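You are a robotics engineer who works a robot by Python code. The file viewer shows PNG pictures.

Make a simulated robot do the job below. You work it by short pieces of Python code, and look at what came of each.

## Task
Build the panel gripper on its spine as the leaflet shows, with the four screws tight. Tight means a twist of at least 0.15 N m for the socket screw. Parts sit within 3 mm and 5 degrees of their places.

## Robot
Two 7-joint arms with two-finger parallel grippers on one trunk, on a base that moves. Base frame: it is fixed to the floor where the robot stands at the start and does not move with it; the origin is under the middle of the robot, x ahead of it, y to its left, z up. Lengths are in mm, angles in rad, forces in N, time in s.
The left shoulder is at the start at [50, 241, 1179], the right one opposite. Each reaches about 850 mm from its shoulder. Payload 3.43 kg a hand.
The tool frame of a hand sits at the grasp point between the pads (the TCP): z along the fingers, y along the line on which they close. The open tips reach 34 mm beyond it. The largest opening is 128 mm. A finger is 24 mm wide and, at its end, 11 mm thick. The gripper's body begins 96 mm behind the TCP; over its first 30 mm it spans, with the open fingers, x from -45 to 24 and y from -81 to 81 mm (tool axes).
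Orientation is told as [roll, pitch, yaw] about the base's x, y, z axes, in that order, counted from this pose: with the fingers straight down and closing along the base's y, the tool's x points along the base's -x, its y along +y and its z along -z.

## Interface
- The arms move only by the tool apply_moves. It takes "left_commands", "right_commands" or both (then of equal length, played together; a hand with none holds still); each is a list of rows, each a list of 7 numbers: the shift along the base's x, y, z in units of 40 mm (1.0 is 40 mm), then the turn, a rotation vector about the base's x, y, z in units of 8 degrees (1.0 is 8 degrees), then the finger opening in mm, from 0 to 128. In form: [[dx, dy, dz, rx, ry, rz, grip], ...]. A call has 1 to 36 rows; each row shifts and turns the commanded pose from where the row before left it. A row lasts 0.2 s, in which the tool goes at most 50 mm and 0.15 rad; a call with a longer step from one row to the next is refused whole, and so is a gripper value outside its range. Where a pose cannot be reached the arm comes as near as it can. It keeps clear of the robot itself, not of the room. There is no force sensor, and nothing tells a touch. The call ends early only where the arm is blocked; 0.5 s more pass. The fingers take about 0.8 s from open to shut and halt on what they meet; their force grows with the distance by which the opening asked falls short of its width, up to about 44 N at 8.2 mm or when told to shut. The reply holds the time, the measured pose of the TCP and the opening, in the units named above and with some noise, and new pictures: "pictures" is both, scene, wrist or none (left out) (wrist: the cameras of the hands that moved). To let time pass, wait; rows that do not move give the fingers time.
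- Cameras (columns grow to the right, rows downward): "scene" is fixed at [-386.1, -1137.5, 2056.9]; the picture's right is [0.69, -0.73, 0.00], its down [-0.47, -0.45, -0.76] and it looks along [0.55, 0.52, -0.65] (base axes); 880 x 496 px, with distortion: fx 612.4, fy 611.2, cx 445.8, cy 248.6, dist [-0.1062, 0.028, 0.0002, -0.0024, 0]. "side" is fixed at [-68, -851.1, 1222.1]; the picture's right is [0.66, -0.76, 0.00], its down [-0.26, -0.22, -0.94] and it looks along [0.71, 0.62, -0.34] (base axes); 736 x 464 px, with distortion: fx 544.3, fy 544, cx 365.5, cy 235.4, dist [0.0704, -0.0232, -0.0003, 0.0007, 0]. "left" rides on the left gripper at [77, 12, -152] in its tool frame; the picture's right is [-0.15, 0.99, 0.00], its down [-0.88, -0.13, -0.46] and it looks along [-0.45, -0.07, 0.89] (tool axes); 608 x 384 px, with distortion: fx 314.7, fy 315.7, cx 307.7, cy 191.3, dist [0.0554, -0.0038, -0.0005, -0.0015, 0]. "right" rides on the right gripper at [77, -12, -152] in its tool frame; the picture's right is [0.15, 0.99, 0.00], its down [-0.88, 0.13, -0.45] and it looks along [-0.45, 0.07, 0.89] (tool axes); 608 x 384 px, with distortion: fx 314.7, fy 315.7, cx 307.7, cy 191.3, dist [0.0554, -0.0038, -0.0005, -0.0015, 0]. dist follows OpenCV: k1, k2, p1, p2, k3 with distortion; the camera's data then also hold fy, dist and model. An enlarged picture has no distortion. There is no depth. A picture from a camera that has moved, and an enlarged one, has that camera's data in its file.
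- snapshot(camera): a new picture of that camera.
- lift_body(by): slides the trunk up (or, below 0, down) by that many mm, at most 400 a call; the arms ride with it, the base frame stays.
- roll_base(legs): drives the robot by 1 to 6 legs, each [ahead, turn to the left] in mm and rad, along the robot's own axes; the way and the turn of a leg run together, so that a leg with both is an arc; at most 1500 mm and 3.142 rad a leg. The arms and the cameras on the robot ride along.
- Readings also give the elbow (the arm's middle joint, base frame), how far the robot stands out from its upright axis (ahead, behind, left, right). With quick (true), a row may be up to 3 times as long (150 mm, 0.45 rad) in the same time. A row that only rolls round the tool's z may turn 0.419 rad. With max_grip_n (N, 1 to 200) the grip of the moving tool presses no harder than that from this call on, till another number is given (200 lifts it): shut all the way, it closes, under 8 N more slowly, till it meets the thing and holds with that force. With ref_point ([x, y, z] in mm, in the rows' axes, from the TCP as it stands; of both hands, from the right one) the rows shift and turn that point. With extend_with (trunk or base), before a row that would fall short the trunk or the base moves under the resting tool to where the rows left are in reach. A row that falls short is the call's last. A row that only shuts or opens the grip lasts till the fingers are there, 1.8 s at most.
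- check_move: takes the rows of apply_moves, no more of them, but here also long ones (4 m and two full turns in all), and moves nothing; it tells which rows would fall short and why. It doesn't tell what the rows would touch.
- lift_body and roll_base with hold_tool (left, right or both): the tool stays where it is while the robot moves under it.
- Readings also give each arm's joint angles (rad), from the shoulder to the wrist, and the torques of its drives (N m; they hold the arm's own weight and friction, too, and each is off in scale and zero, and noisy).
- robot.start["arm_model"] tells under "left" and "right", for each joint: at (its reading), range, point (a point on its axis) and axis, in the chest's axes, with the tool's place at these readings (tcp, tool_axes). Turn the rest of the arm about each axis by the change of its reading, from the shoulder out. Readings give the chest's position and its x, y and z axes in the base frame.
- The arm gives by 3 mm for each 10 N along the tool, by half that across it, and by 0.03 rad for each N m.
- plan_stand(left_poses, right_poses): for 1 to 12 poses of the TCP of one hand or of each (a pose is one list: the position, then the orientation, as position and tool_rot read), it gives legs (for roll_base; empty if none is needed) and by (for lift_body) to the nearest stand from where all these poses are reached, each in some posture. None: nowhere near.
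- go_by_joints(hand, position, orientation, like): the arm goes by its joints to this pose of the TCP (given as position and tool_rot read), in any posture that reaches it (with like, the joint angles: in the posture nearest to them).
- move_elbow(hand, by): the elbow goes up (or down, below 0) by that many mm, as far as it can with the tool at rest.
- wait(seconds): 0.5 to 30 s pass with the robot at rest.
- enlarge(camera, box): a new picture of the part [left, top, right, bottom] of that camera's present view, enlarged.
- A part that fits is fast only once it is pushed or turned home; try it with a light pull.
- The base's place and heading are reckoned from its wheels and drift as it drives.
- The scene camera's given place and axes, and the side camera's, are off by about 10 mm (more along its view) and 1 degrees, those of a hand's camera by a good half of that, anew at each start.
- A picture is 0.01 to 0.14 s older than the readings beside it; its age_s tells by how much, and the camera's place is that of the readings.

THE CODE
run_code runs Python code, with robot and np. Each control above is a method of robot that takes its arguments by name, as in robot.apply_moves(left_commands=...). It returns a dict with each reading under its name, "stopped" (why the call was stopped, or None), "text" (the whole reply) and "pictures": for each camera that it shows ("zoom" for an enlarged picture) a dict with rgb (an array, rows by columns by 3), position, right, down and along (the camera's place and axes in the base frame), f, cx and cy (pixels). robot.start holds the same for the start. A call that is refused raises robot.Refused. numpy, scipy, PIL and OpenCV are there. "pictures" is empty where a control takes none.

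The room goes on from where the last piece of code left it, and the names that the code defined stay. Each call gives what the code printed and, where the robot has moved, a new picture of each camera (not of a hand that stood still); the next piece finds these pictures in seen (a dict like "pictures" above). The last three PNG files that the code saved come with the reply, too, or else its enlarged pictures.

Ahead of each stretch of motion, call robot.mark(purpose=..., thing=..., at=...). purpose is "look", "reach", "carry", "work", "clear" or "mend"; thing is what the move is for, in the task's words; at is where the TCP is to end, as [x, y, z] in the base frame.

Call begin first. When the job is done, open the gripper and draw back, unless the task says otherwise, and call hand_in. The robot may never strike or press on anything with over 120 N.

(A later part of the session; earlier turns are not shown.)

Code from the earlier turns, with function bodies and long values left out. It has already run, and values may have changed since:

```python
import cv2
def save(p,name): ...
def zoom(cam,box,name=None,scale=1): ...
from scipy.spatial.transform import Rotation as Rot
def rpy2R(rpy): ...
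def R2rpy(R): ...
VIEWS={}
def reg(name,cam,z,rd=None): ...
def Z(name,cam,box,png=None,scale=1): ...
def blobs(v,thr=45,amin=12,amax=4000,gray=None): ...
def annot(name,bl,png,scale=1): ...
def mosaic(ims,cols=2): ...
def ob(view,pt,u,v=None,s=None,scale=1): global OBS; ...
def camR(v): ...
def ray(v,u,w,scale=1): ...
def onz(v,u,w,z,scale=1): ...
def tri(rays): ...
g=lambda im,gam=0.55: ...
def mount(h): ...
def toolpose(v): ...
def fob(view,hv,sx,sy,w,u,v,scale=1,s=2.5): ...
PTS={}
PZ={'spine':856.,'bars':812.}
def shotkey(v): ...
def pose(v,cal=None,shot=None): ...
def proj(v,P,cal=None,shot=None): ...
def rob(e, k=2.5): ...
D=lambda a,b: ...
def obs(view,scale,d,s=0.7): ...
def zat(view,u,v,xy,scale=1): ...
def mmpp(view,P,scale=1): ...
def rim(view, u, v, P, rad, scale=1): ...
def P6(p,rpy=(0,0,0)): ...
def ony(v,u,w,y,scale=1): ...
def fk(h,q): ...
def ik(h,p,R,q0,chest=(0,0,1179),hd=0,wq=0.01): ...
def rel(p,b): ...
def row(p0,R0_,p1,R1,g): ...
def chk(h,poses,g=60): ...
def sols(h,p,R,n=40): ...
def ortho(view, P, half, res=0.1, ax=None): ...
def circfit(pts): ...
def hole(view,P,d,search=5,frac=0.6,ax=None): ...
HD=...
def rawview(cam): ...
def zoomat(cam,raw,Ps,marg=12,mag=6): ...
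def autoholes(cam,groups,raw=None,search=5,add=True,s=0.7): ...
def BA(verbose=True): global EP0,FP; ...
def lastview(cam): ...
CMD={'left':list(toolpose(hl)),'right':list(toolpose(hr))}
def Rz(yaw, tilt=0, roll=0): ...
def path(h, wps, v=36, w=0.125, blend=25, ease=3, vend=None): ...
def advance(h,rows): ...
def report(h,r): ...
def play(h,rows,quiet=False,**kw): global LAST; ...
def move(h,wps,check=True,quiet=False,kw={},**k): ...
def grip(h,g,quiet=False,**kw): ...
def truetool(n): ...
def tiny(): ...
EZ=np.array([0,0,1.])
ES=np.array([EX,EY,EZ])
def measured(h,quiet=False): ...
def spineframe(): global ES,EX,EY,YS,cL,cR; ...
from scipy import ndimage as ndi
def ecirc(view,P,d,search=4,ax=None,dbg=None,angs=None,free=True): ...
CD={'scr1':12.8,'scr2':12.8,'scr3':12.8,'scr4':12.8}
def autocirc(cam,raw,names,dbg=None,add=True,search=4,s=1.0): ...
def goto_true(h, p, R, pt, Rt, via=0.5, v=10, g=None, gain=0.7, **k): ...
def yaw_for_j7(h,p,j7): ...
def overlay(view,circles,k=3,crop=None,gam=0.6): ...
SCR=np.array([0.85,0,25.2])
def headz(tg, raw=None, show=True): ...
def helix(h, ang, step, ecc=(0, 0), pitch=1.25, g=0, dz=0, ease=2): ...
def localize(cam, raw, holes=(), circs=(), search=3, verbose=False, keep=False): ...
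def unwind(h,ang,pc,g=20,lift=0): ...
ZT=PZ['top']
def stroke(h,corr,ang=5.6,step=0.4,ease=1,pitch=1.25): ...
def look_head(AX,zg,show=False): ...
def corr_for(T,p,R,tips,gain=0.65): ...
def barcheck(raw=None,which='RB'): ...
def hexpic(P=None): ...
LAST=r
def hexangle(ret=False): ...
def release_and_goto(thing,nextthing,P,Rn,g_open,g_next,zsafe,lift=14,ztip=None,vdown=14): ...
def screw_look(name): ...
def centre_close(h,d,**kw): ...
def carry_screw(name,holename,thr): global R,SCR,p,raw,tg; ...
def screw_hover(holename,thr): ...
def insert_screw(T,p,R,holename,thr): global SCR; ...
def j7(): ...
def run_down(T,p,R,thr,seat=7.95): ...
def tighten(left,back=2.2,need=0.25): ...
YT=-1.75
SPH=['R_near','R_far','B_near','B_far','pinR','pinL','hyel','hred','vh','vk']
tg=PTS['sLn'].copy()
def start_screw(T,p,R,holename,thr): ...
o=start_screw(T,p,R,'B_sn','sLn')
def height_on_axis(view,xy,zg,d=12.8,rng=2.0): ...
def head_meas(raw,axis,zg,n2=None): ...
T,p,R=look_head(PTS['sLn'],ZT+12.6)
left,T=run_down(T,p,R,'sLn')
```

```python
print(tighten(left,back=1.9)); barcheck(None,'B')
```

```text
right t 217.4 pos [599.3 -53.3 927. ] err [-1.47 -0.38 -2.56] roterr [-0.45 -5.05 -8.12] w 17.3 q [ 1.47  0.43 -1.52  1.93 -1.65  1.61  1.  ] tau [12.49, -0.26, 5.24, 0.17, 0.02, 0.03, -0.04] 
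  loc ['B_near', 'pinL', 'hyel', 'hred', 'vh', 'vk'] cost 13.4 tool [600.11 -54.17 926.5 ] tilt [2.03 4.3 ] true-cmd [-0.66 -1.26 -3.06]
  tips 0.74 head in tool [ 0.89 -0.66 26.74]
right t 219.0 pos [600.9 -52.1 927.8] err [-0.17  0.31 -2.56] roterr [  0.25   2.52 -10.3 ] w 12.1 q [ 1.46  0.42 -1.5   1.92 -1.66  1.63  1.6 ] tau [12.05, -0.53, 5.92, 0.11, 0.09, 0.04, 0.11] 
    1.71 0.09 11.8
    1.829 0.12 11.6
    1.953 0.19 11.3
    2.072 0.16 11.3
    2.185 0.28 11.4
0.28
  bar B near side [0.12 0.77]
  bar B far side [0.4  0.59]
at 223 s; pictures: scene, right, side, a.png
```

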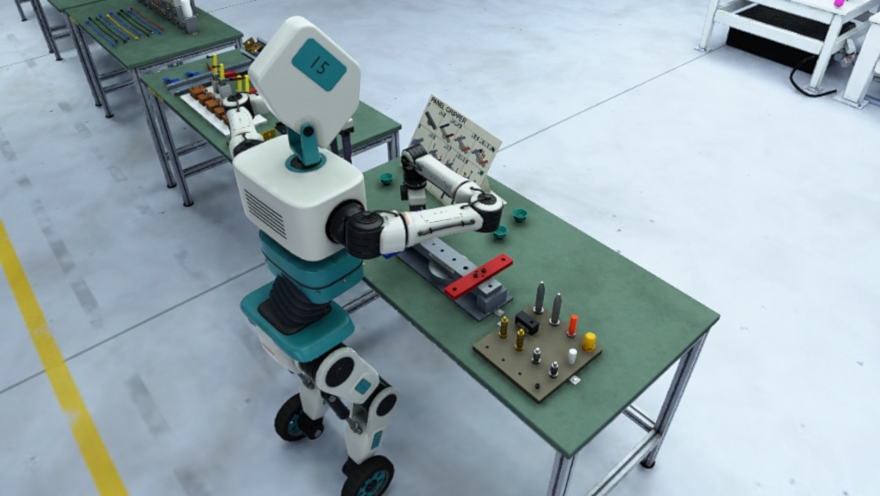

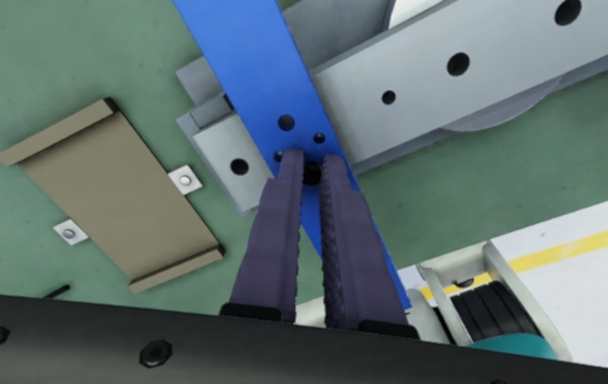

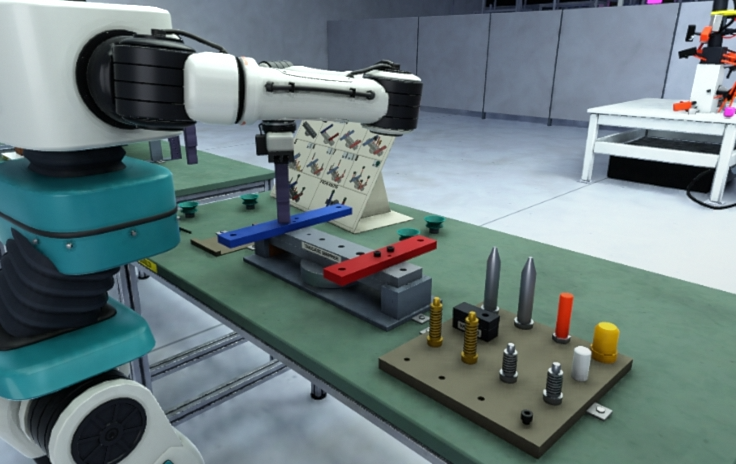

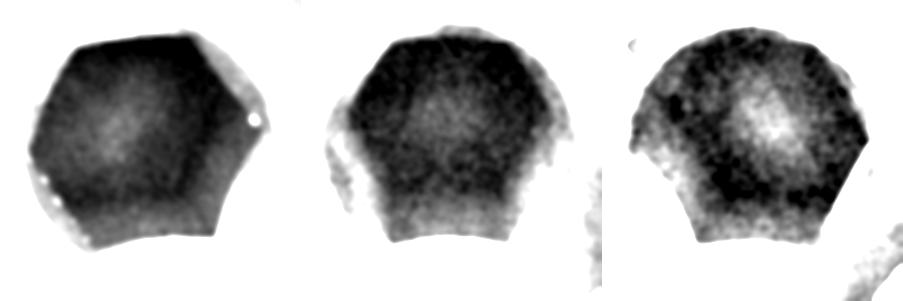

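```python
release_and_goto('screw','screw',PTS['scr4']+[0,0,27.2],Rz(YT),17.5,24,968)
CD.update({'sv1':7.6,'sv2':7.6,'br1':7.6,'br2':7.6})
for i,k in enumerate(['scr1','scr2','scr3']):
    PTS['th%d'%(i+1)]=np.r_[PTS[k][:2],PZ['tray']]; HD['th%d'%(i+1)]=9.0
raw=measured('right',True); p,R=localize('right',raw,['th2','th3'],['scr4'],verbose=True)
n1=zoomat('right',raw,PTS['scr4'],mag=5); X,d,q=ecirc(n1,PTS['scr4'],12.8,3); print('  screw',X-PTS['scr4'],d,q,'in tool',R.T@(X-p))
n2=zoomat('side','raw0side',PTS['scr4']+[0,0,5],mag=6)
save(mosaic([overlay(n1,[(X,12.8)],1,(400,330)),overlay(n2,[(X,12.8)],2,(400,330))]),'a.png')
```

```text
right t 229.0 pos [ 440.7 -648.6  854. ] err [-0.19 -1.53 -2.86] roterr [  2.33   1.6  -11.  ] w 23.3 q [ 1.39  1.93 -1.75  1.61 -1.51  1.22 -1.71] tau [0.57, 2.13, 5.52, -0.51, 0.09, 0.03, -0.02] 
  loc ['th3', 'scr4'] cost 1.8 tool [ 441.01 -648.88  854.4 ] tilt [-0.39  2.09] true-cmd [ 0.12 -1.81 -2.45]
  screw [-0.06  0.    0.  ] 12.731308283957269 0.7333333333333333 in tool [ 1.69 -0.51 24.75]
at 229 s; pictures: scene, right, side, a.png
```

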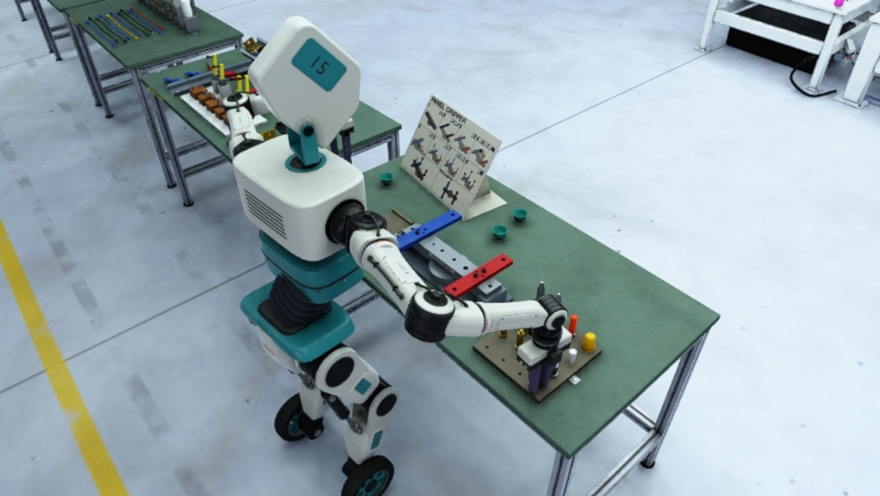

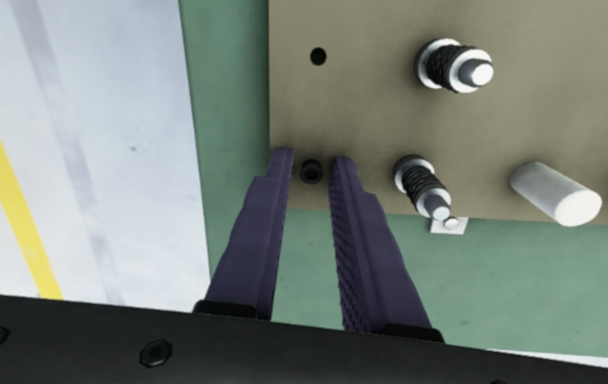

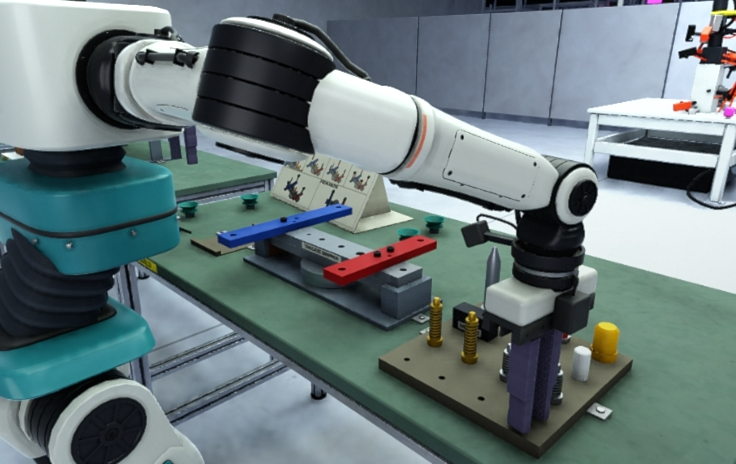

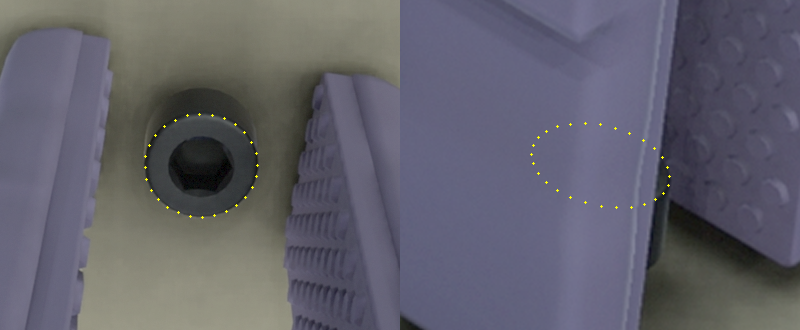

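```python
def resync(h,p,R,k=0.5):
    c,Rc=CMD[h]; rv=Rot.from_matrix(R@Rc.T).as_rotvec(); CMD[h]=[c+k*(p-c),Rot.from_rotvec(k*rv).as_matrix()@Rc]
c,Rc=CMD['right']; CMD['right']=[c+[-0.3,-0.6,-2.1],Rot.from_rotvec([0,0,-0.009]).as_matrix()@Rc]
d=X-p; d[2]=0; d*=0.72; d[2]=0.4
centre_close('right',d)
assert yaw_for_j7('right',PTS['sLf']+[0,0,60],-2.88)[0]-R2rpy(CMD['right'][1])[2]<3.1
T,p,R=carry_screw('scr4','B_sf','sLf')
```

```text
right t 229.9 pos [ 441.4 -646.8  853.5] err [ 0.94 -0.43 -1.66] roterr [ 2.15  0.61 -2.  ] w 12.1 q [ 1.38  1.93 -1.74  1.62 -1.52  1.22 -1.71] tau [0.87, 2.48, 5.31, -0.9, 0.06, 0.09, -0.05] 
  held [ 0.34 -0.29 24.34] 12.579061177857524 0.632824130287441
right t 236.7 pos [630.8 -55.3 949.1] err [-0.88  1.12 -1.2 ] roterr [ 1.87 -3.08  0.75] w 12.1 q [ 1.49  0.41 -1.44  1.82 -1.62  1.68 -2.88] tau [12.34, 0.17, 5.58, -0.09, -0.05, -0.01, -0.07] 
  loc ['B_near', 'B_far', 'vk'] cost 7.1 tool [631.24 -56.44 949.03] tilt [-3.24 -2.88] true-cmd [-0.44 -0.02 -1.27]
  head rel thread [-0.69 -0.52 32.41] rel bar hole [-0.43 -0.95] [np.float64(12.55)] q 0.58 1.59 in tool [ 0.08 -0.29 24.86]
at 237 s; pictures: scene, right, side, a.png
```

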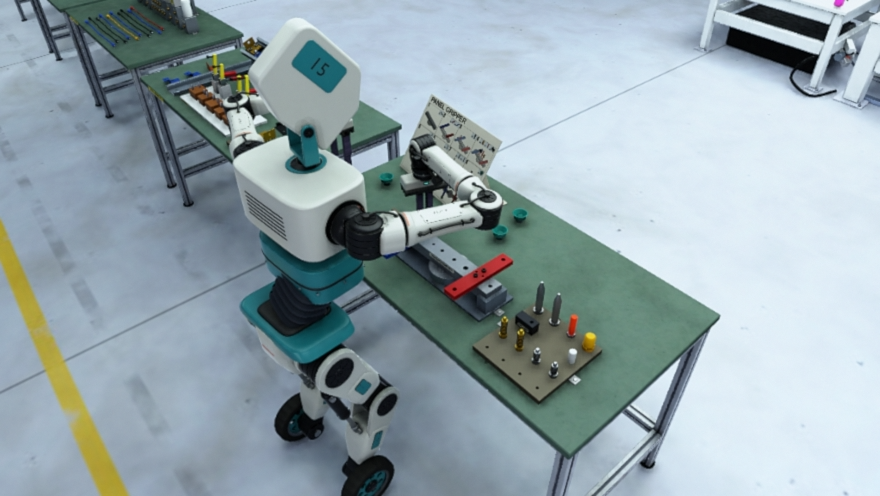

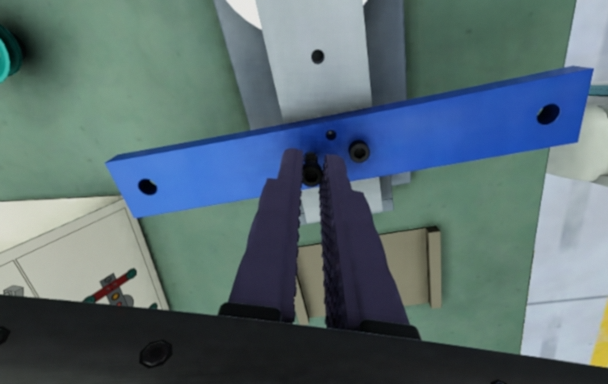

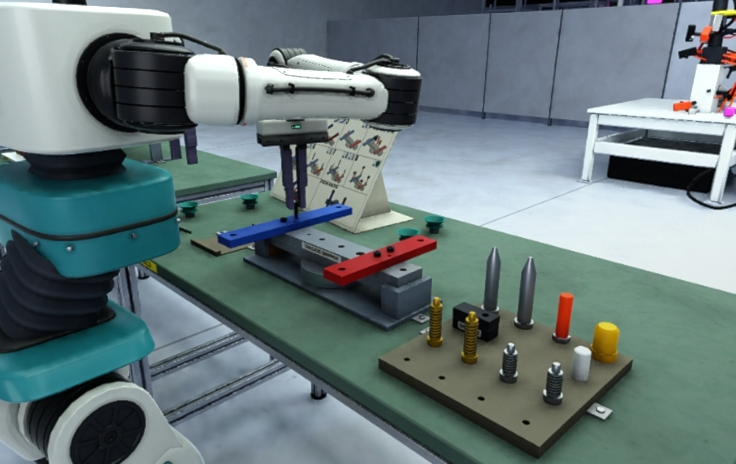

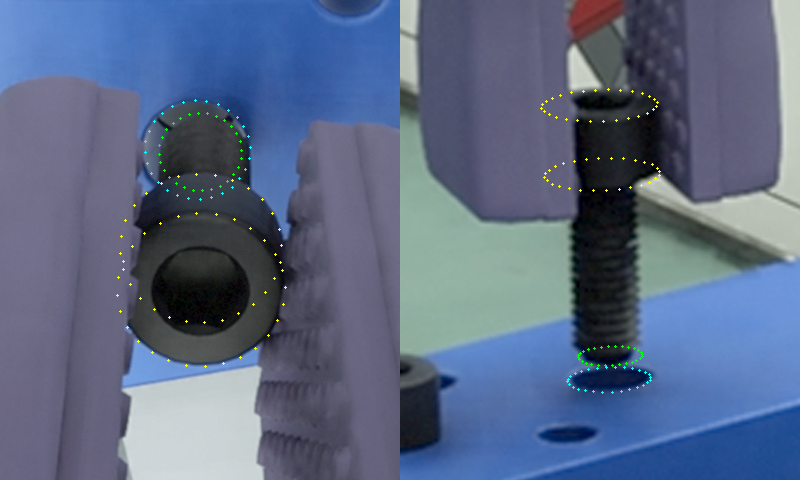

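```python
o=start_screw(T,p,R,'B_sf','sLf')
if o:
    T,p,R=o
    if T[2]-ZT<13.1: left,T=run_down(T,p,R,'sLf')
```

```text
right t 238.3 pos [631.5 -55.7 929.2] err [-0.57  0.3   0.21] roterr [-3.5  -3.11 -0.24] w 12.0 q [ 1.46  0.41 -1.47  1.81 -1.66  1.66 -2.88] tau [10.18, 0.19, 4.18, 0.5, 0.18, 0.22, -0.06] 
  loc ['B_near', 'B_far', 'vk'] cost 9.5 tool [632.28 -55.45 930.19] tilt [-5.37  3.41] true-cmd [0.21 0.54 1.2 ]
  head rel thread [ 0.26  0.39 13.57]
right t 242.7 pos [631.8 -55.1 929.5] err [-0.23  0.89  1.66] roterr [ 0.49 -1.66 -0.43] w 12.0 q [ 1.33  0.39 -1.33  1.81 -1.75  1.76  2.88] tau [10.84, -1.06, 4.34, 0.5, 0.15, -0.03, 0.01] 
right t 247.0 pos [631.8 -56.6 929.6] err [-0.27 -0.35 -1.26] roterr [ 1.4   7.78 -1.26] w 18.0 q [ 1.49  0.42 -1.51  1.81 -1.63  1.62 -2.91] tau [13.29, -0.74, 5.81, 0.1, 0.07, 0.02, -0.02] 
  loc ['B_near', 'B_far', 'vk'] cost 43.1 tool [632.61 -56.63 930.07] tilt [6.1  2.75] true-cmd [ 0.55 -0.38 -0.79]
  head [632.77 -56.16 904.24] h 12.48 [np.float64(12.9)] q 0.81 1.65 in tool [-0.57 -0.1  25.82] tips 4.31
right t 251.4 pos [632.5 -57.3 928.5] err [ 0.44 -1.05 -1.2 ] roterr [-2.45 -2.83 -7.43] w 11.4 q [ 1.35  0.4  -1.35  1.81 -1.74  1.75  2.9 ] tau [11.02, -1.27, 4.73, 1.24, 0.47, -0.26, 0.0] 
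  left rad 16.97
right t 255.7 pos [631.8 -54.7 928.5] err [-0.26  1.55 -1.2 ] roterr [-0.92  0.07 -5.25] w 17.5 q [ 1.49  0.41 -1.52  1.81 -1.64  1.61 -2.89] tau [12.92, -0.79, 5.57, -0.03, 0.02, 0.0, -0.01] 
  loc ['B_near', 'B_far', 'vk'] cost 12.6 tool [632.55 -55.38 928.56] tilt [-0.24  2.03] true-cmd [ 0.48  0.87 -1.15]
  head [632.58 -55.9  902.93] h 11.17 [np.float64(12.88)] q 0.82 1.69 in tool [ 0.4  -0.24 25.63] tips 2.80
right t 259.7 pos [632.2 -55.5 925.9] err [ 0.14  0.75 -2.65] roterr [-0.51 -1.73 -2.43] w 12.0 q [ 1.35  0.4  -1.35  1.81 -1.74  1.75  2.89] tau [12.69, -0.12, 5.36, 0.0, -0.22, 0.48, -0.01] 
  left rad 10.39
right t 263.9 pos [631.8 -56.1 926.4] err [-0.26  0.15 -2.93] roterr [-3.87  5.75 -1.26] w 18.1 q [ 1.5   0.41 -1.52  1.8  -1.62  1.61 -2.9 ] tau [13.26, -0.89, 5.86, 0.03, 0.04, 0.05, -0.03] 
  loc ['B_near', 'B_far', 'vk'] cost 37.4 tool [632.44 -55.94 927.39] tilt [3.78 6.93] true-cmd [ 0.38  0.31 -1.95]
  head [632.62 -56.02 901.78] h 10.02 [np.float64(12.9)] q 0.85 1.72 in tool [-0.18 -0.29 25.6 ] tips 1.63
right t 268.2 pos [631.8 -56.2 926.4] err [-0.35  0.09 -2.48] roterr [-4.62  0.03 -4.43] w 11.3 q [ 1.35  0.4  -1.36  1.81 -1.74  1.74  2.89] tau [12.72, -1.2, 6.23, 0.57, 0.02, 0.0, -0.03] 
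  left rad 4.60
right t 272.4 pos [633.5 -56.2 928.2] err [ 1.35  0.09 -1.83] roterr [-1.84  0.48 -3.25] w 17.3 q [ 1.49  0.41 -1.51  1.81 -1.63  1.61 -2.9 ] tau [13.4, -0.12, 5.61, 0.06, 0.05, 0.0, -0.04] 
  loc ['B_near', 'B_far', 'vk'] cost 26.8 tool [632.83 -55.87 928.5 ] tilt [0.55 3.57] true-cmd [ 0.67  0.43 -1.53]
  head [632.68 -55.93 900.63] h 8.87 [np.float64(12.9)] q 0.82 1.66 in tool [ 0.02  0.09 27.87] tips 2.74
right t 276.6 pos [631.4 -55.7 927.8] err [-0.75  0.59 -1.07] roterr [-1.32 -4.78 -4.43] w 11.2 q [ 1.36  0.39 -1.36  1.81 -1.74  1.74  2.89] tau [11.5, -0.84, 5.01, 0.43, 0.07, 0.18, 0.15] 
  left rad -1.18
at 277 s; pictures: scene, right, side, a.png
```

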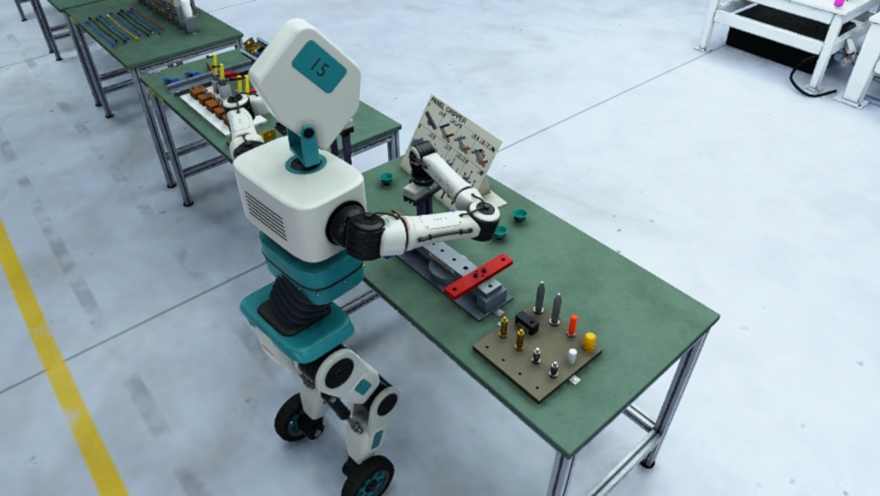

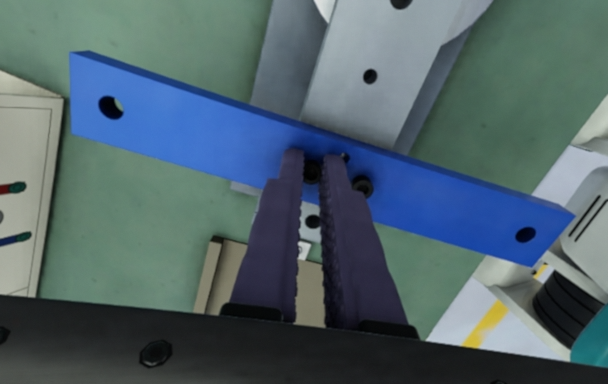

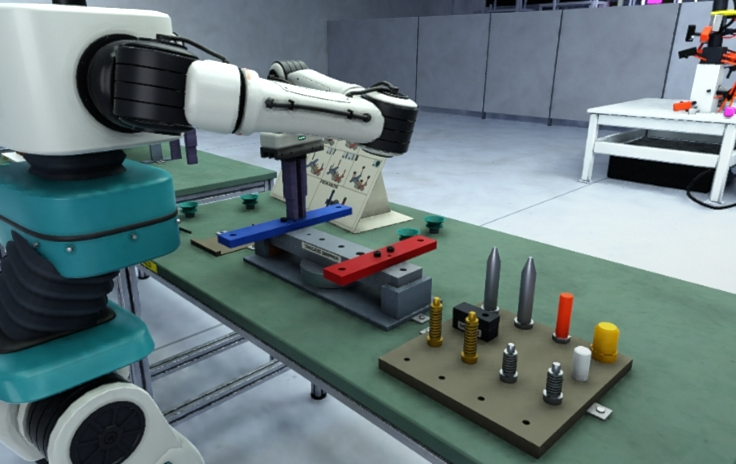

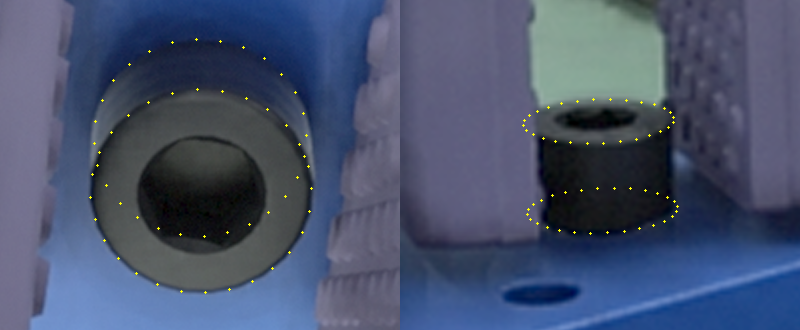

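```python
print(tighten(left,back=2.2)); barcheck(None,'RB')
```

```text
right t 279.0 pos [633.8 -55.9 926. ] err [ 1.65  0.39 -2.87] roterr [-0.54 -5.12 -3.25] w 17.3 q [ 1.43  0.41 -1.44  1.81 -1.69  1.67  0.7 ] tau [13.04, -0.12, 5.51, 0.69, 0.06, 0.04, -0.06] 
  loc ['B_near', 'B_far', 'pinL'] cost 16.1 tool [632.53 -56.09 926.74] tilt [3.74 2.67] true-cmd [ 0.38  0.2  -2.14]
  tips 0.98 head in tool [ 0.14 -0.13 26.98]
right t 280.6 pos [633.2 -56.1 927. ] err [ 0.98  0.12 -2.49] roterr [ 0.58 -2.66 -3.25] w 12.0 q [ 1.41  0.41 -1.42  1.81 -1.7   1.69  1.3 ] tau [12.52, -0.69, 6.01, 0.27, -0.04, -0.05, 0.28] 
0.28
  bar R near side [0.35 0.46]
  bar R far side [0.33 0.11]
  bar B near side [0.12 0.79]
  bar B far side [0.35 0.55]
at 281 s; pictures: scene, right, side, a.png
```

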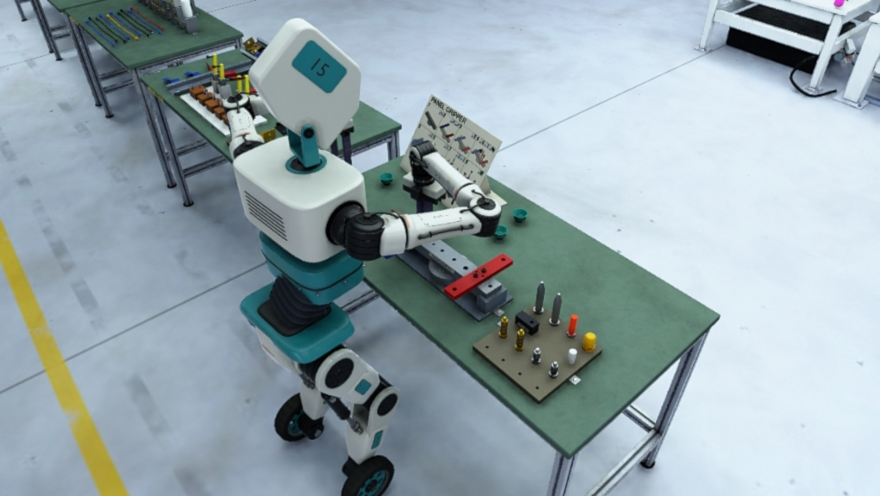

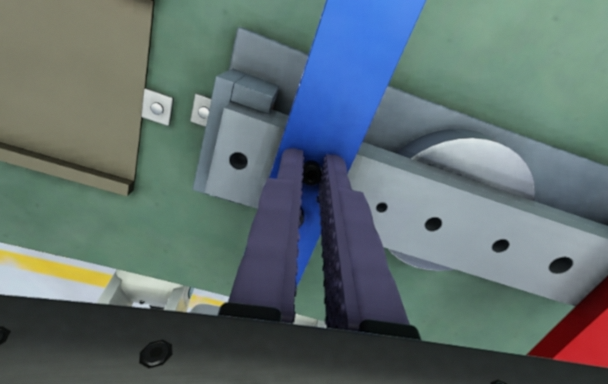

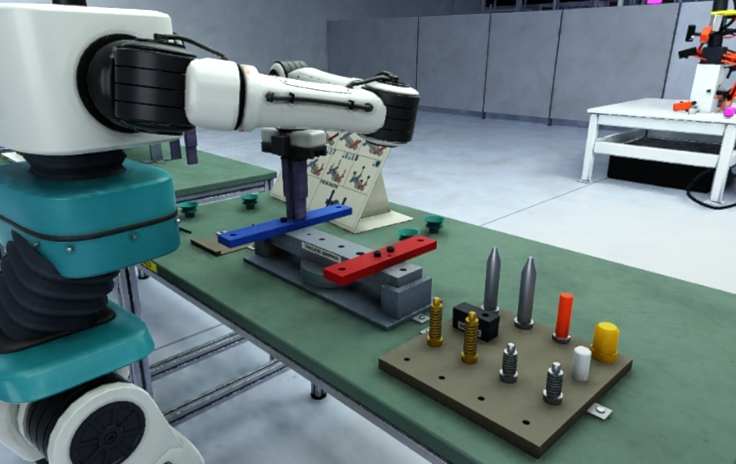

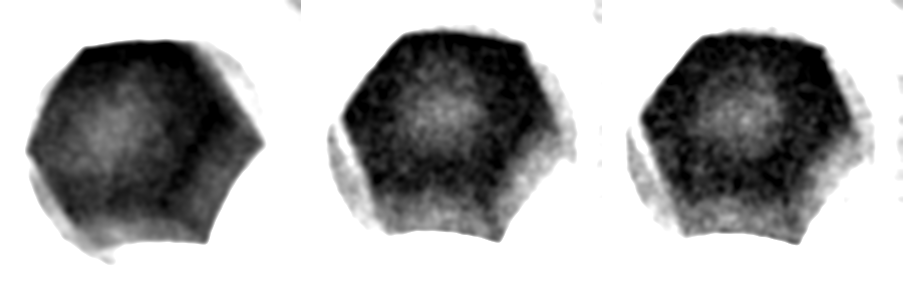

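```python
c,Rc=CMD['right']; CMD['right']=[c+[0.2,0,-1.3],Rot.from_rotvec([0,0,-0.003]).as_matrix()@Rc]
PTS['th4']=np.r_[PTS['scr4'][:2],PZ['tray']]; HD['th4']=9.0
print({k:PTS[k] for k in['yel','red','wht','pin1','pin2','br1','br2','sv1','sv2']},PZ)
ZTR=PZ['tray']; ZS=PZ['spine']
print('yellow collar top',rim('S0t4',888,263,PTS['yel'],17.3,2),'red nut top',rim('S0t4',620,167,PTS['red'],11,2),'pin collar',rim('S0t3',491,707,PTS['pin2'],13.5,2))
YP=-2.0
P=np.r_[PTS['yel'][:2],ZTR+13+34]
def release_and_goto(thing,nextthing,P,Rn,g_open,g_next,zsafe,lift=14,slow=30,vdown=16,h='right',up=None):
    c,Rc=CMD[h]; P=np.array(P,float)
    robot.mark(purpose='clear',thing=thing,at=[float(c[0]),float(c[1]),float(zsafe)])
    grip(h,g_open,True)
    robot.mark(purpose='reach',thing=nextthing,at=[float(x) for x in P])
    b1=max(5,min(40,zsafe-c[2]-lift)); b2=max(5,min(45,zsafe-P[2]-slow))
    return move(h,[(c+[0,0,lift],Rc,g_open,18),([c[0],c[1],zsafe],Rc,g_open,28),([P[0],P[1],zsafe],Rn,g_next,38),(P+[0,0,slow],Rn,g_next,28),(P,Rn,g_next,vdown)],blend=[4,b1,b2,6],w=0.14)
release_and_goto('screw','yellow part',P,Rz(YP),17.5,46,1000,slow=45)
def part_look(name,dtop,extra=(),holes=(),h='right'):
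    raw=measured(h,True); p,R=localize(h,raw,list(holes),[name]+list(extra),verbose=True)
    n1=zoomat(h,raw,PTS[name],mag=3.5); X,d,q=ecirc(n1,PTS[name],dtop,4); print('  ',name,X-PTS[name],'d %.2f q %.2f'%(d,q),'in tool',R.T@(X-p))
    n2=zoomat('side','raw0side',PTS[name]-[0,0,20],mag=6)
    save(mosaic([overlay(n1,[(X,d)],1),overlay(n2,[(X,d)],1)]),'a.png')
    return X,p,R
CD.update({'yel':23.0,'red':16.5,'wht':19.0,'pin1':6.0,'pin2':6.0})
X,p,R=part_look('yel',23.0)
```

```text
{'yel': array([ 640.36, -664.36,  863.92]), 'red': array([ 645.06, -604.29,  888.92]), 'wht': array([ 569.86, -658.38,  855.83]), 'pin1': array([ 655.2 , -484.76,  928.96]), 'pin2': array([ 650.38, -544.47,  928.9 ]), 'br1': array([ 515.43, -472.98,  889.16]), 'br2': array([ 510.93, -532.5 ,  888.62]), 'sv1': array([ 505.45, -592.51,  866.96]), 'sv2': array([ 500.96, -652.11,  866.27])} {'spine': 876.04, 'bars': 827.98, 'scr': 829.68, 'tray': 816.14, 'cups': 833.97, 'valve': 850.71, 'top': 891.76}
yellow collar top (np.float64(828.88), 0.41) red nut top (np.float64(823.38), 0.46) pin collar (np.float64(823.36), 0.29)
right t 287.2 pos [ 639.3 -662.9  862.1] err [-1.06  1.46 -1.04] roterr [ 0.56 -3.56 -3.  ] w 46.1 q [ 1.2   1.27 -1.32  0.89 -1.58  1.42 -1.53] tau [8.84, 4.53, 4.15, 0.14, 0.04, -0.03, 0.03] 
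  loc [] cost 0.7 tool [ 639.83 -663.11  862.  ] tilt [3.19 2.83] true-cmd [-0.53  1.25 -1.14]
   yel [-0.43  1.38  0.  ] d 22.92 q 0.33 in tool [ 0.17  0.05 -1.92]
at 287 s; pictures: scene, right, side, a.png
```

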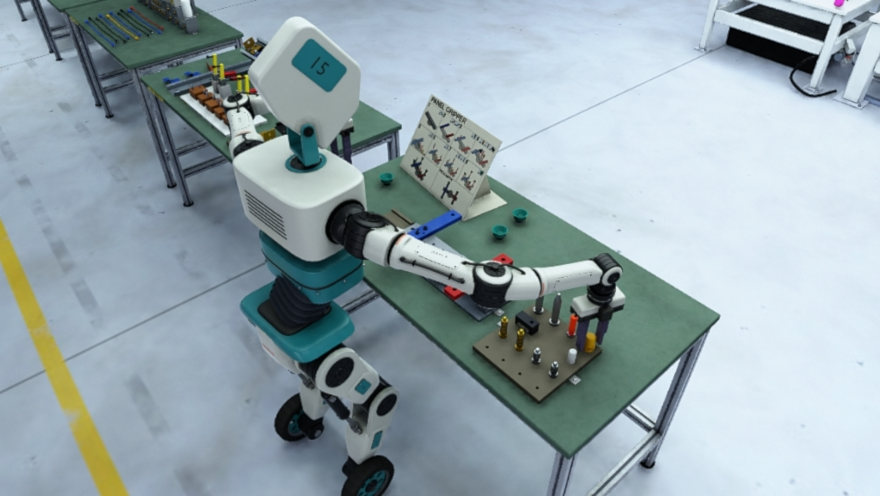

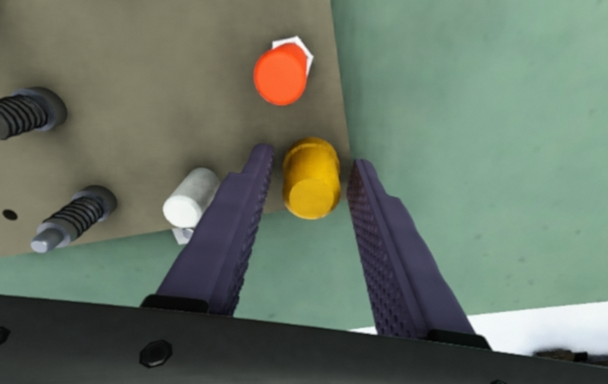

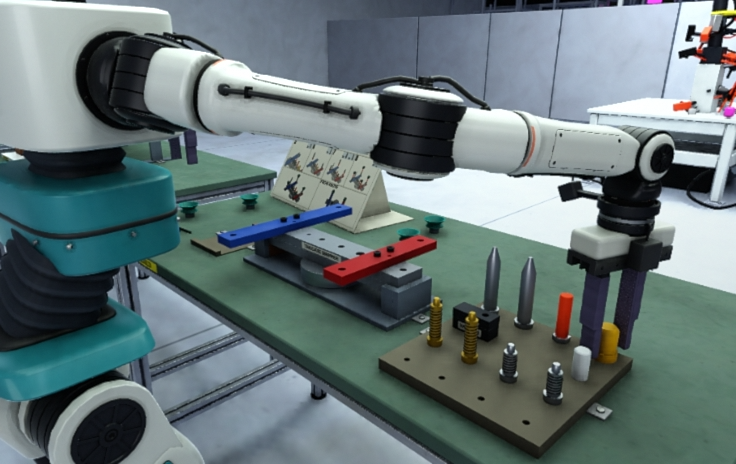

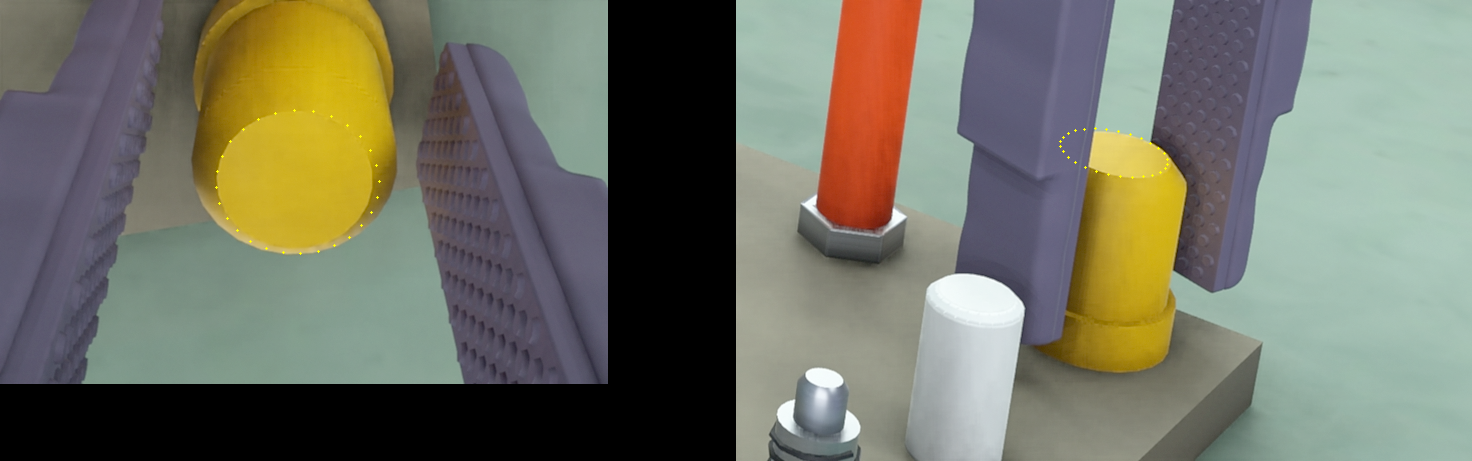

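```python
raw=[n for n in VIEWS if n.startswith('right_raw')][-1]
dbg=[]
for nm,ds in(('yel',(21,21.5,22)),('red',(15,17.5,18)),('wht',(17,19.5)),('sv2',(7,7.5))):
    n1=zoomat('right',raw,PTS[nm],mag=4.5)
    res=[(ecirc(n1,PTS[nm],d_,3.5),d_) for d_ in ds]
    for (X,d,q),d_ in res: print(nm,d_,X-PTS[nm],'%.2f %.2f'%(d,q))
    ecirc(n1,PTS[nm],max(res,key=lambda r:r[0][2])[1],3.5,dbg=dbg)
save(mosaic(dbg,4),'a.png')
```

```text
yel 21 [-0.72  1.85  0.  ] 21.89 0.80
yel 21.5 [-0.72  1.86  0.  ] 21.89 0.81
yel 22 [-0.72  1.85  0.  ] 21.89 0.80
red 15 [-0.44  1.58  0.  ] 14.81 0.92
red 17.5 [-0.27  1.74  0.  ] 17.59 0.70
red 18 [-0.28  1.75  0.  ] 17.59 0.72
wht 17 [-0.64  1.24  0.  ] 16.48 0.44
wht 19.5 [0.97 2.22 0.  ] 20.01 0.68
sv2 7 [-0.84  1.09  0.  ] 7.20 0.92
sv2 7.5 [-0.85  1.08  0.  ] 7.20 0.94
at 287 s; pictures: a.png
```

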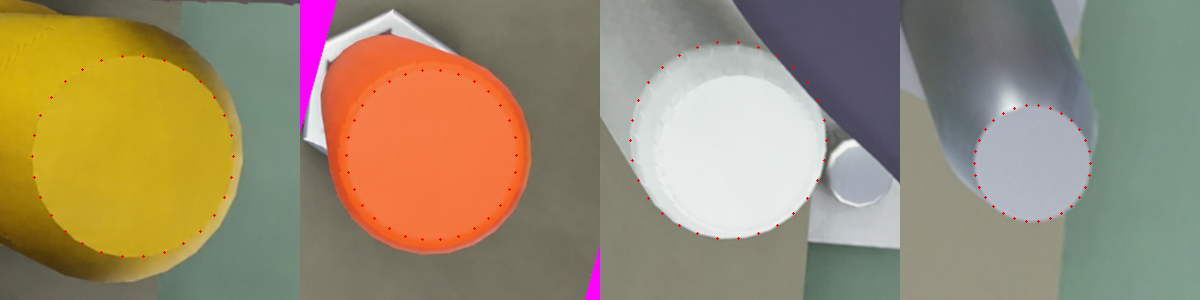

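```python
CD.update({'yel':21.9,'red':14.8,'wht':16.4,'sv1':7.2,'sv2':7.2,'br1':7.2,'br2':7.2})
p,R=localize('right',raw,[],['yel','red','wht','sv2'],verbose=True,keep=True)
sd=BA(); spineframe(); ZT=PZ['top']; ZS=PZ['spine']; ZTR=PZ['tray']
p,R=truetool(raw); X=PTS['yel']; print(p,R.T@(X-p))
def held(name,dtop,extra=(),h='right'):
    raw=measured(h,True); p,R=localize(h,raw,[],[name]+list(extra))
    n1=zoomat(h,raw,PTS[name],mag=4.5); X,d,q=ecirc(n1,PTS[name],dtop,3); top=R.T@(X-p); axis=R.T@EZ; print('  held top',top,'d %.2f q %.2f'%(d,q),'axis',axis*1000)
    return top,axis
def carry(thing,top,axis,height,tg,Rt,zclear,hover,peg=16,h='right',off=(0,0,-0.5),lift=22):
    # height: from the seat face to the top circle; zclear: lowest z of the peg's end on the way
    hov=np.array(tg)+[0,0,hover+height]-Rt@top-np.array(off); zs=zclear+peg+height+top[2]; c=CMD[h][0]; zs=max(zs,hov[2]+12)
    robot.mark(purpose='carry',thing=thing,at=[float(hov[0]),float(hov[1]),float(hov[2]-hover)])
    b1=max(5,min(35,zs-c[2]-lift)); b2=max(5,min(35,zs-hov[2]-4))
    return move(h,[(c+[0,0,lift],None,0,10),([c[0],c[1],zs],None,0,28),([hov[0],hov[1],zs],Rt,0,34),(hov,Rt,0,18)],blend=[4,b1,b2],w=0.14)
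def hover_look(top,axis,height,dtop,tg,peg=14,dpeg=11,h='right',land=None,crop=None):
    raw=measured(h,True); p,R=localize(h,raw,land or SPH,verbose=True,keep=False)
    Pt=p+R@top; n1=zoomat(h,raw,Pt,mag=3.5); X,d,q=ecirc(n1,Pt,dtop,2.5); t2=R.T@(X-p); print('  top in tool',t2,'d %.2f q %.2f'%(d,q))
    if q>0.4: Pt=X
    a=R@axis; seat=Pt-a*height; tip=seat-a*peg
    print('  seat rel',ES@(seat-tg),'tip rel',ES@(tip-tg),'axis',1000*a[:2])
    n2=zoomat('side','raw0side',np.array([tg,Pt]),mag=6,marg=8)
    cs_=[(Pt,dtop),(seat,dpeg,(255,0,255)),(tip,dpeg,(0,255,0)),(tg,dpeg+0.4,(0,255,255))]
    save(mosaic([overlay(n1,cs_,1.3,(500,499)),overlay(n2,cs_,2,(560,800))]),'a.png')
    return p,R,Pt,seat,tip,n1,n2
d=X-p; d[2]=0; d*=0.6; d[2]=ZTR+14+34-p[2]
centre_close('right',d)
HY=PTS['yel'][2]-ZTR
top,axis=held('yel',21.9,['red','sv2'])
carry('yellow part',top,axis,HY,PTS['hyel'],Rz(YP),942,22)
TAU0=np.array(LAST['right_joint torques'])
p,R,Pt,seat,tip,n1,n2=hover_look(top,axis,HY,21.9,PTS['hyel'],14,15.6)
```

```text
loc ['yel', 'red', 'wht', 'sv2'] cost 11.5 tool [ 640.36 -664.63  862.08] tilt [5.06 4.21] true-cmd [-0.01 -0.27 -1.06]
cost 60.0 n 675 FP [11.77  0.75 34.01] EP0 [-2.19  0.49  0.82] {'spine': 876.09, 'bars': 828.08, 'scr': 829.8, 'tray': 816.24, 'cups': 834.0, 'valve': 850.77, 'top': 891.81}
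scene [-3.14  5.1  -3.16] [ 0.75 -0.51 -0.3 ] sd [2.81 2.89 2.41] [0.09 0.09 0.08]
side [-4.66 -2.64 -3.08] [ 0.58  0.11 -0.  ] sd [1.08 0.95 1.24] [0.05 0.06 0.04]
left [ -3.41   3.15 -12.61] [-0.79 -0.29 -0.27] sd [0.33 0.49 0.75] [0.1  0.08 0.06]
right [-1.87 -1.87 13.11] [ 0.27  0.16 -0.83] sd [0.29 0.43 0.7 ] [0.09 0.07 0.06]
[ 640.7  -664.03  862.53] [ 0.06 -0.32 -1.25]
right t 288.5 pos [ 641.1 -663.9  864.5] err [ 0.9   0.35 -0.35] roterr [ 0.56 -3.56 -3.  ] w 28.3 q [ 1.21  1.27 -1.32  0.9  -1.59  1.42 -1.53] tau [8.84, 4.34, 4.27, -0.02, 0.05, 0.05, -0.04] 
  held top [-0.54 -0.28  0.65] d 21.98 q 0.85 axis [   2.06    3.26 -999.99]
right t 293.7 pos [ 600.5 -255.4  945.7] err [ 0.74  0.27 -1.07] roterr [ 1.4  -1.74 -3.  ] w 28.3 q [ 1.4   1.07 -1.36  2.13 -1.61  1.66 -0.1 ] tau [9.49, 1.16, 5.42, 0.03, 0.03, -0.03, 0.0] 
  loc ['R_near', 'R_far', 'pinR', 'hred'] cost 2.1 tool [ 601.19 -255.74  945.36] tilt [0.73 1.97] true-cmd [ 1.43 -0.08 -1.42]
  top in tool [-0.48 -0.29  0.65] d 21.98 q 0.86
  seat rel [ 1.32  0.14 21.08] tip rel [1.29 0.16 7.08] axis [ 2.33 -0.98]
at 294 s; pictures: scene, right, side, a.png
```

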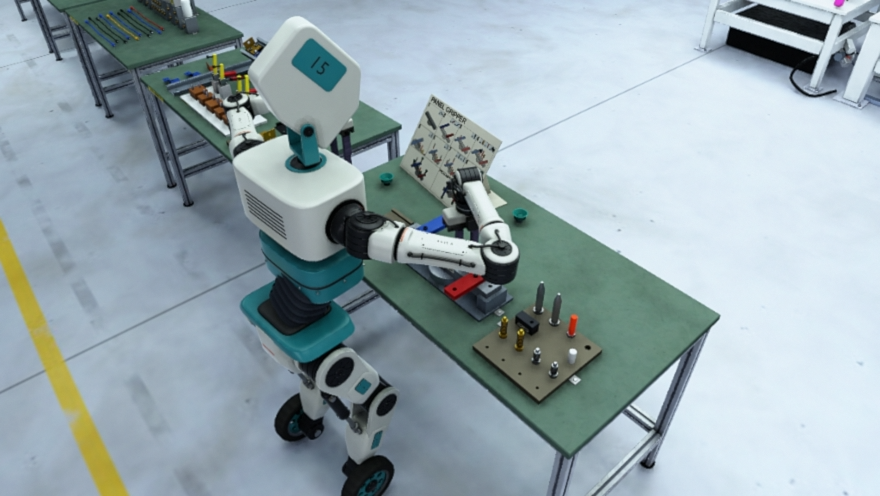

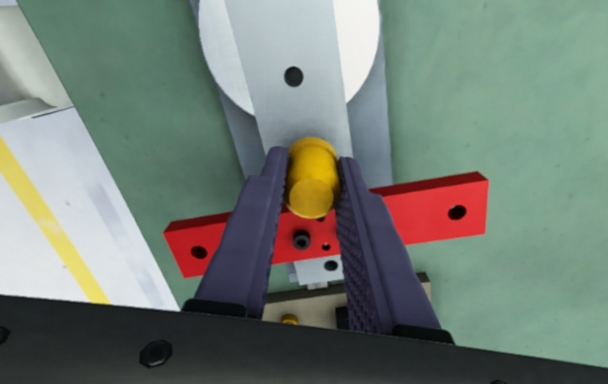

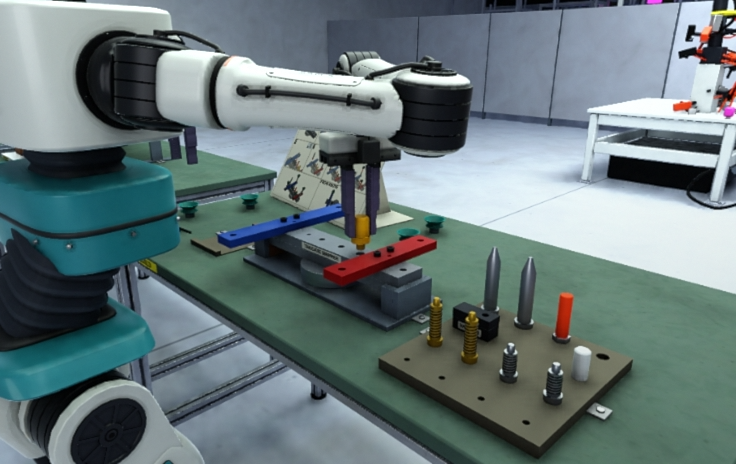

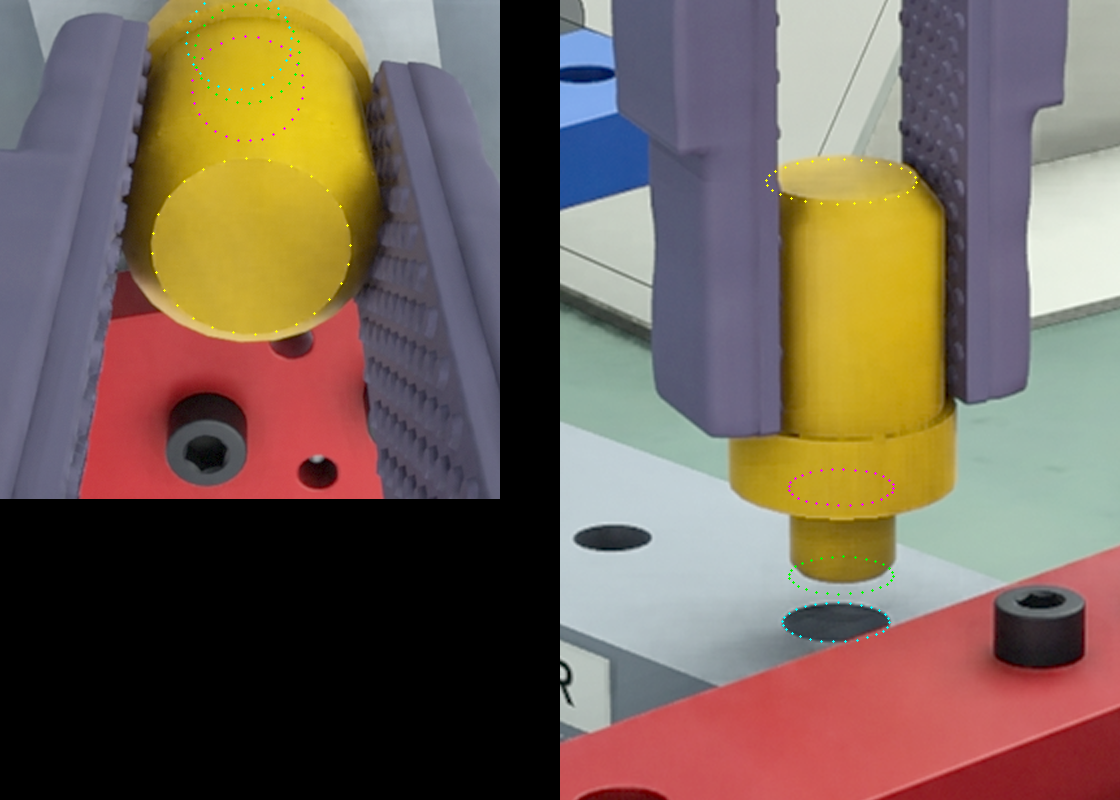

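```python
def force(h,tau0):
    q=np.array(LAST[h+'_joint angles']); t,T_,P_,A_=fk(h,q); J=np.cross(A_,t-P_)
    dt=np.array(LAST[h+'_joint torques'])-tau0; w=1/np.array([.6,.6,.4,.4,.12,.12,.1])
    return np.linalg.lstsq(J*w[:,None],dt*w,rcond=None)[0]   # force of the hand on the world
def descend(h,err,dz,v=4,R=None):
    d=-np.array([err[0],err[1],0.]); n=np.linalg.norm(d); d*=max(0,n-0.3)/max(n,1e-6) if n>0.6 else 0.5
    c,Rc=CMD[h]; R1=Rc if R is None else R
    return move(h,[(c+d+[0,0,-2.5],R1,0,2.5),(c+d+[0,0,dz],R1,0,v)],blend=1,ease=1)
def seat_look(top,axis,height,dtop,tg,h='right',land=None,show=True,dcol=None):
    raw=measured(h,True); p,R=localize(h,raw,land or SPH,verbose=False)
    Pt=p+R@top; n1=zoomat(h,raw,Pt,mag=3.5); X,d,q=ecirc(n1,Pt,dtop,2.5)
    n2=zoomat('side','raw0side',np.array([tg,Pt]),mag=6,marg=8); C,dr=ray(n1,*proj(n1,X)); T=X
    for it in range(3):
        z,qs=height_on_axis(n2,T[:2],Pt[2],dtop,rng=2.5); T=C+dr*(z-C[2])/dr[2]
    print('  F',force(h,TAU0),'gap by hand %.2f by side %.2f (q %.1f)'%(Pt[2]-height-tg[2],T[2]-height-tg[2],qs),'xy',(ES@(T-tg))[:2],'top in tool',R.T@(T-p),'true-cmd',p-CMD[h][0])
    cs_=[(T,dtop),(np.array(tg),dcol or dtop,(0,255,255))]
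    if show: save(overlay(n2,cs_,2,(560,min(920,int(260+7*height)))),'a.png')
    return T,p,R
descend('right',tip-PTS['hyel'],-(seat-PTS['hyel'])[2]-5)
T,p,R=seat_look(top,axis,HY,21.9,PTS['hyel'],dcol=34)
```

```text
right t 295.5 pos [ 599.7 -255.3  923.1] err [0.93 0.4  2.41] roterr [ 0.56 -3.56 -3.  ] w 28.3 q [ 1.36  1.07 -1.39  2.13 -1.66  1.62 -0.1 ] tau [5.97, -0.52, 3.23, 0.97, 0.72, -0.64, -0.08] 
  F [-0.    0.   -0.01] gap by hand -1.01 by side -0.51 (q 7.1) xy [-0.23  0.07] top in tool [-0.22 -0.31  0.15] true-cmd [ 0.66 -0.18  2.57]
at 296 s; pictures: scene, right, side, a.png
```

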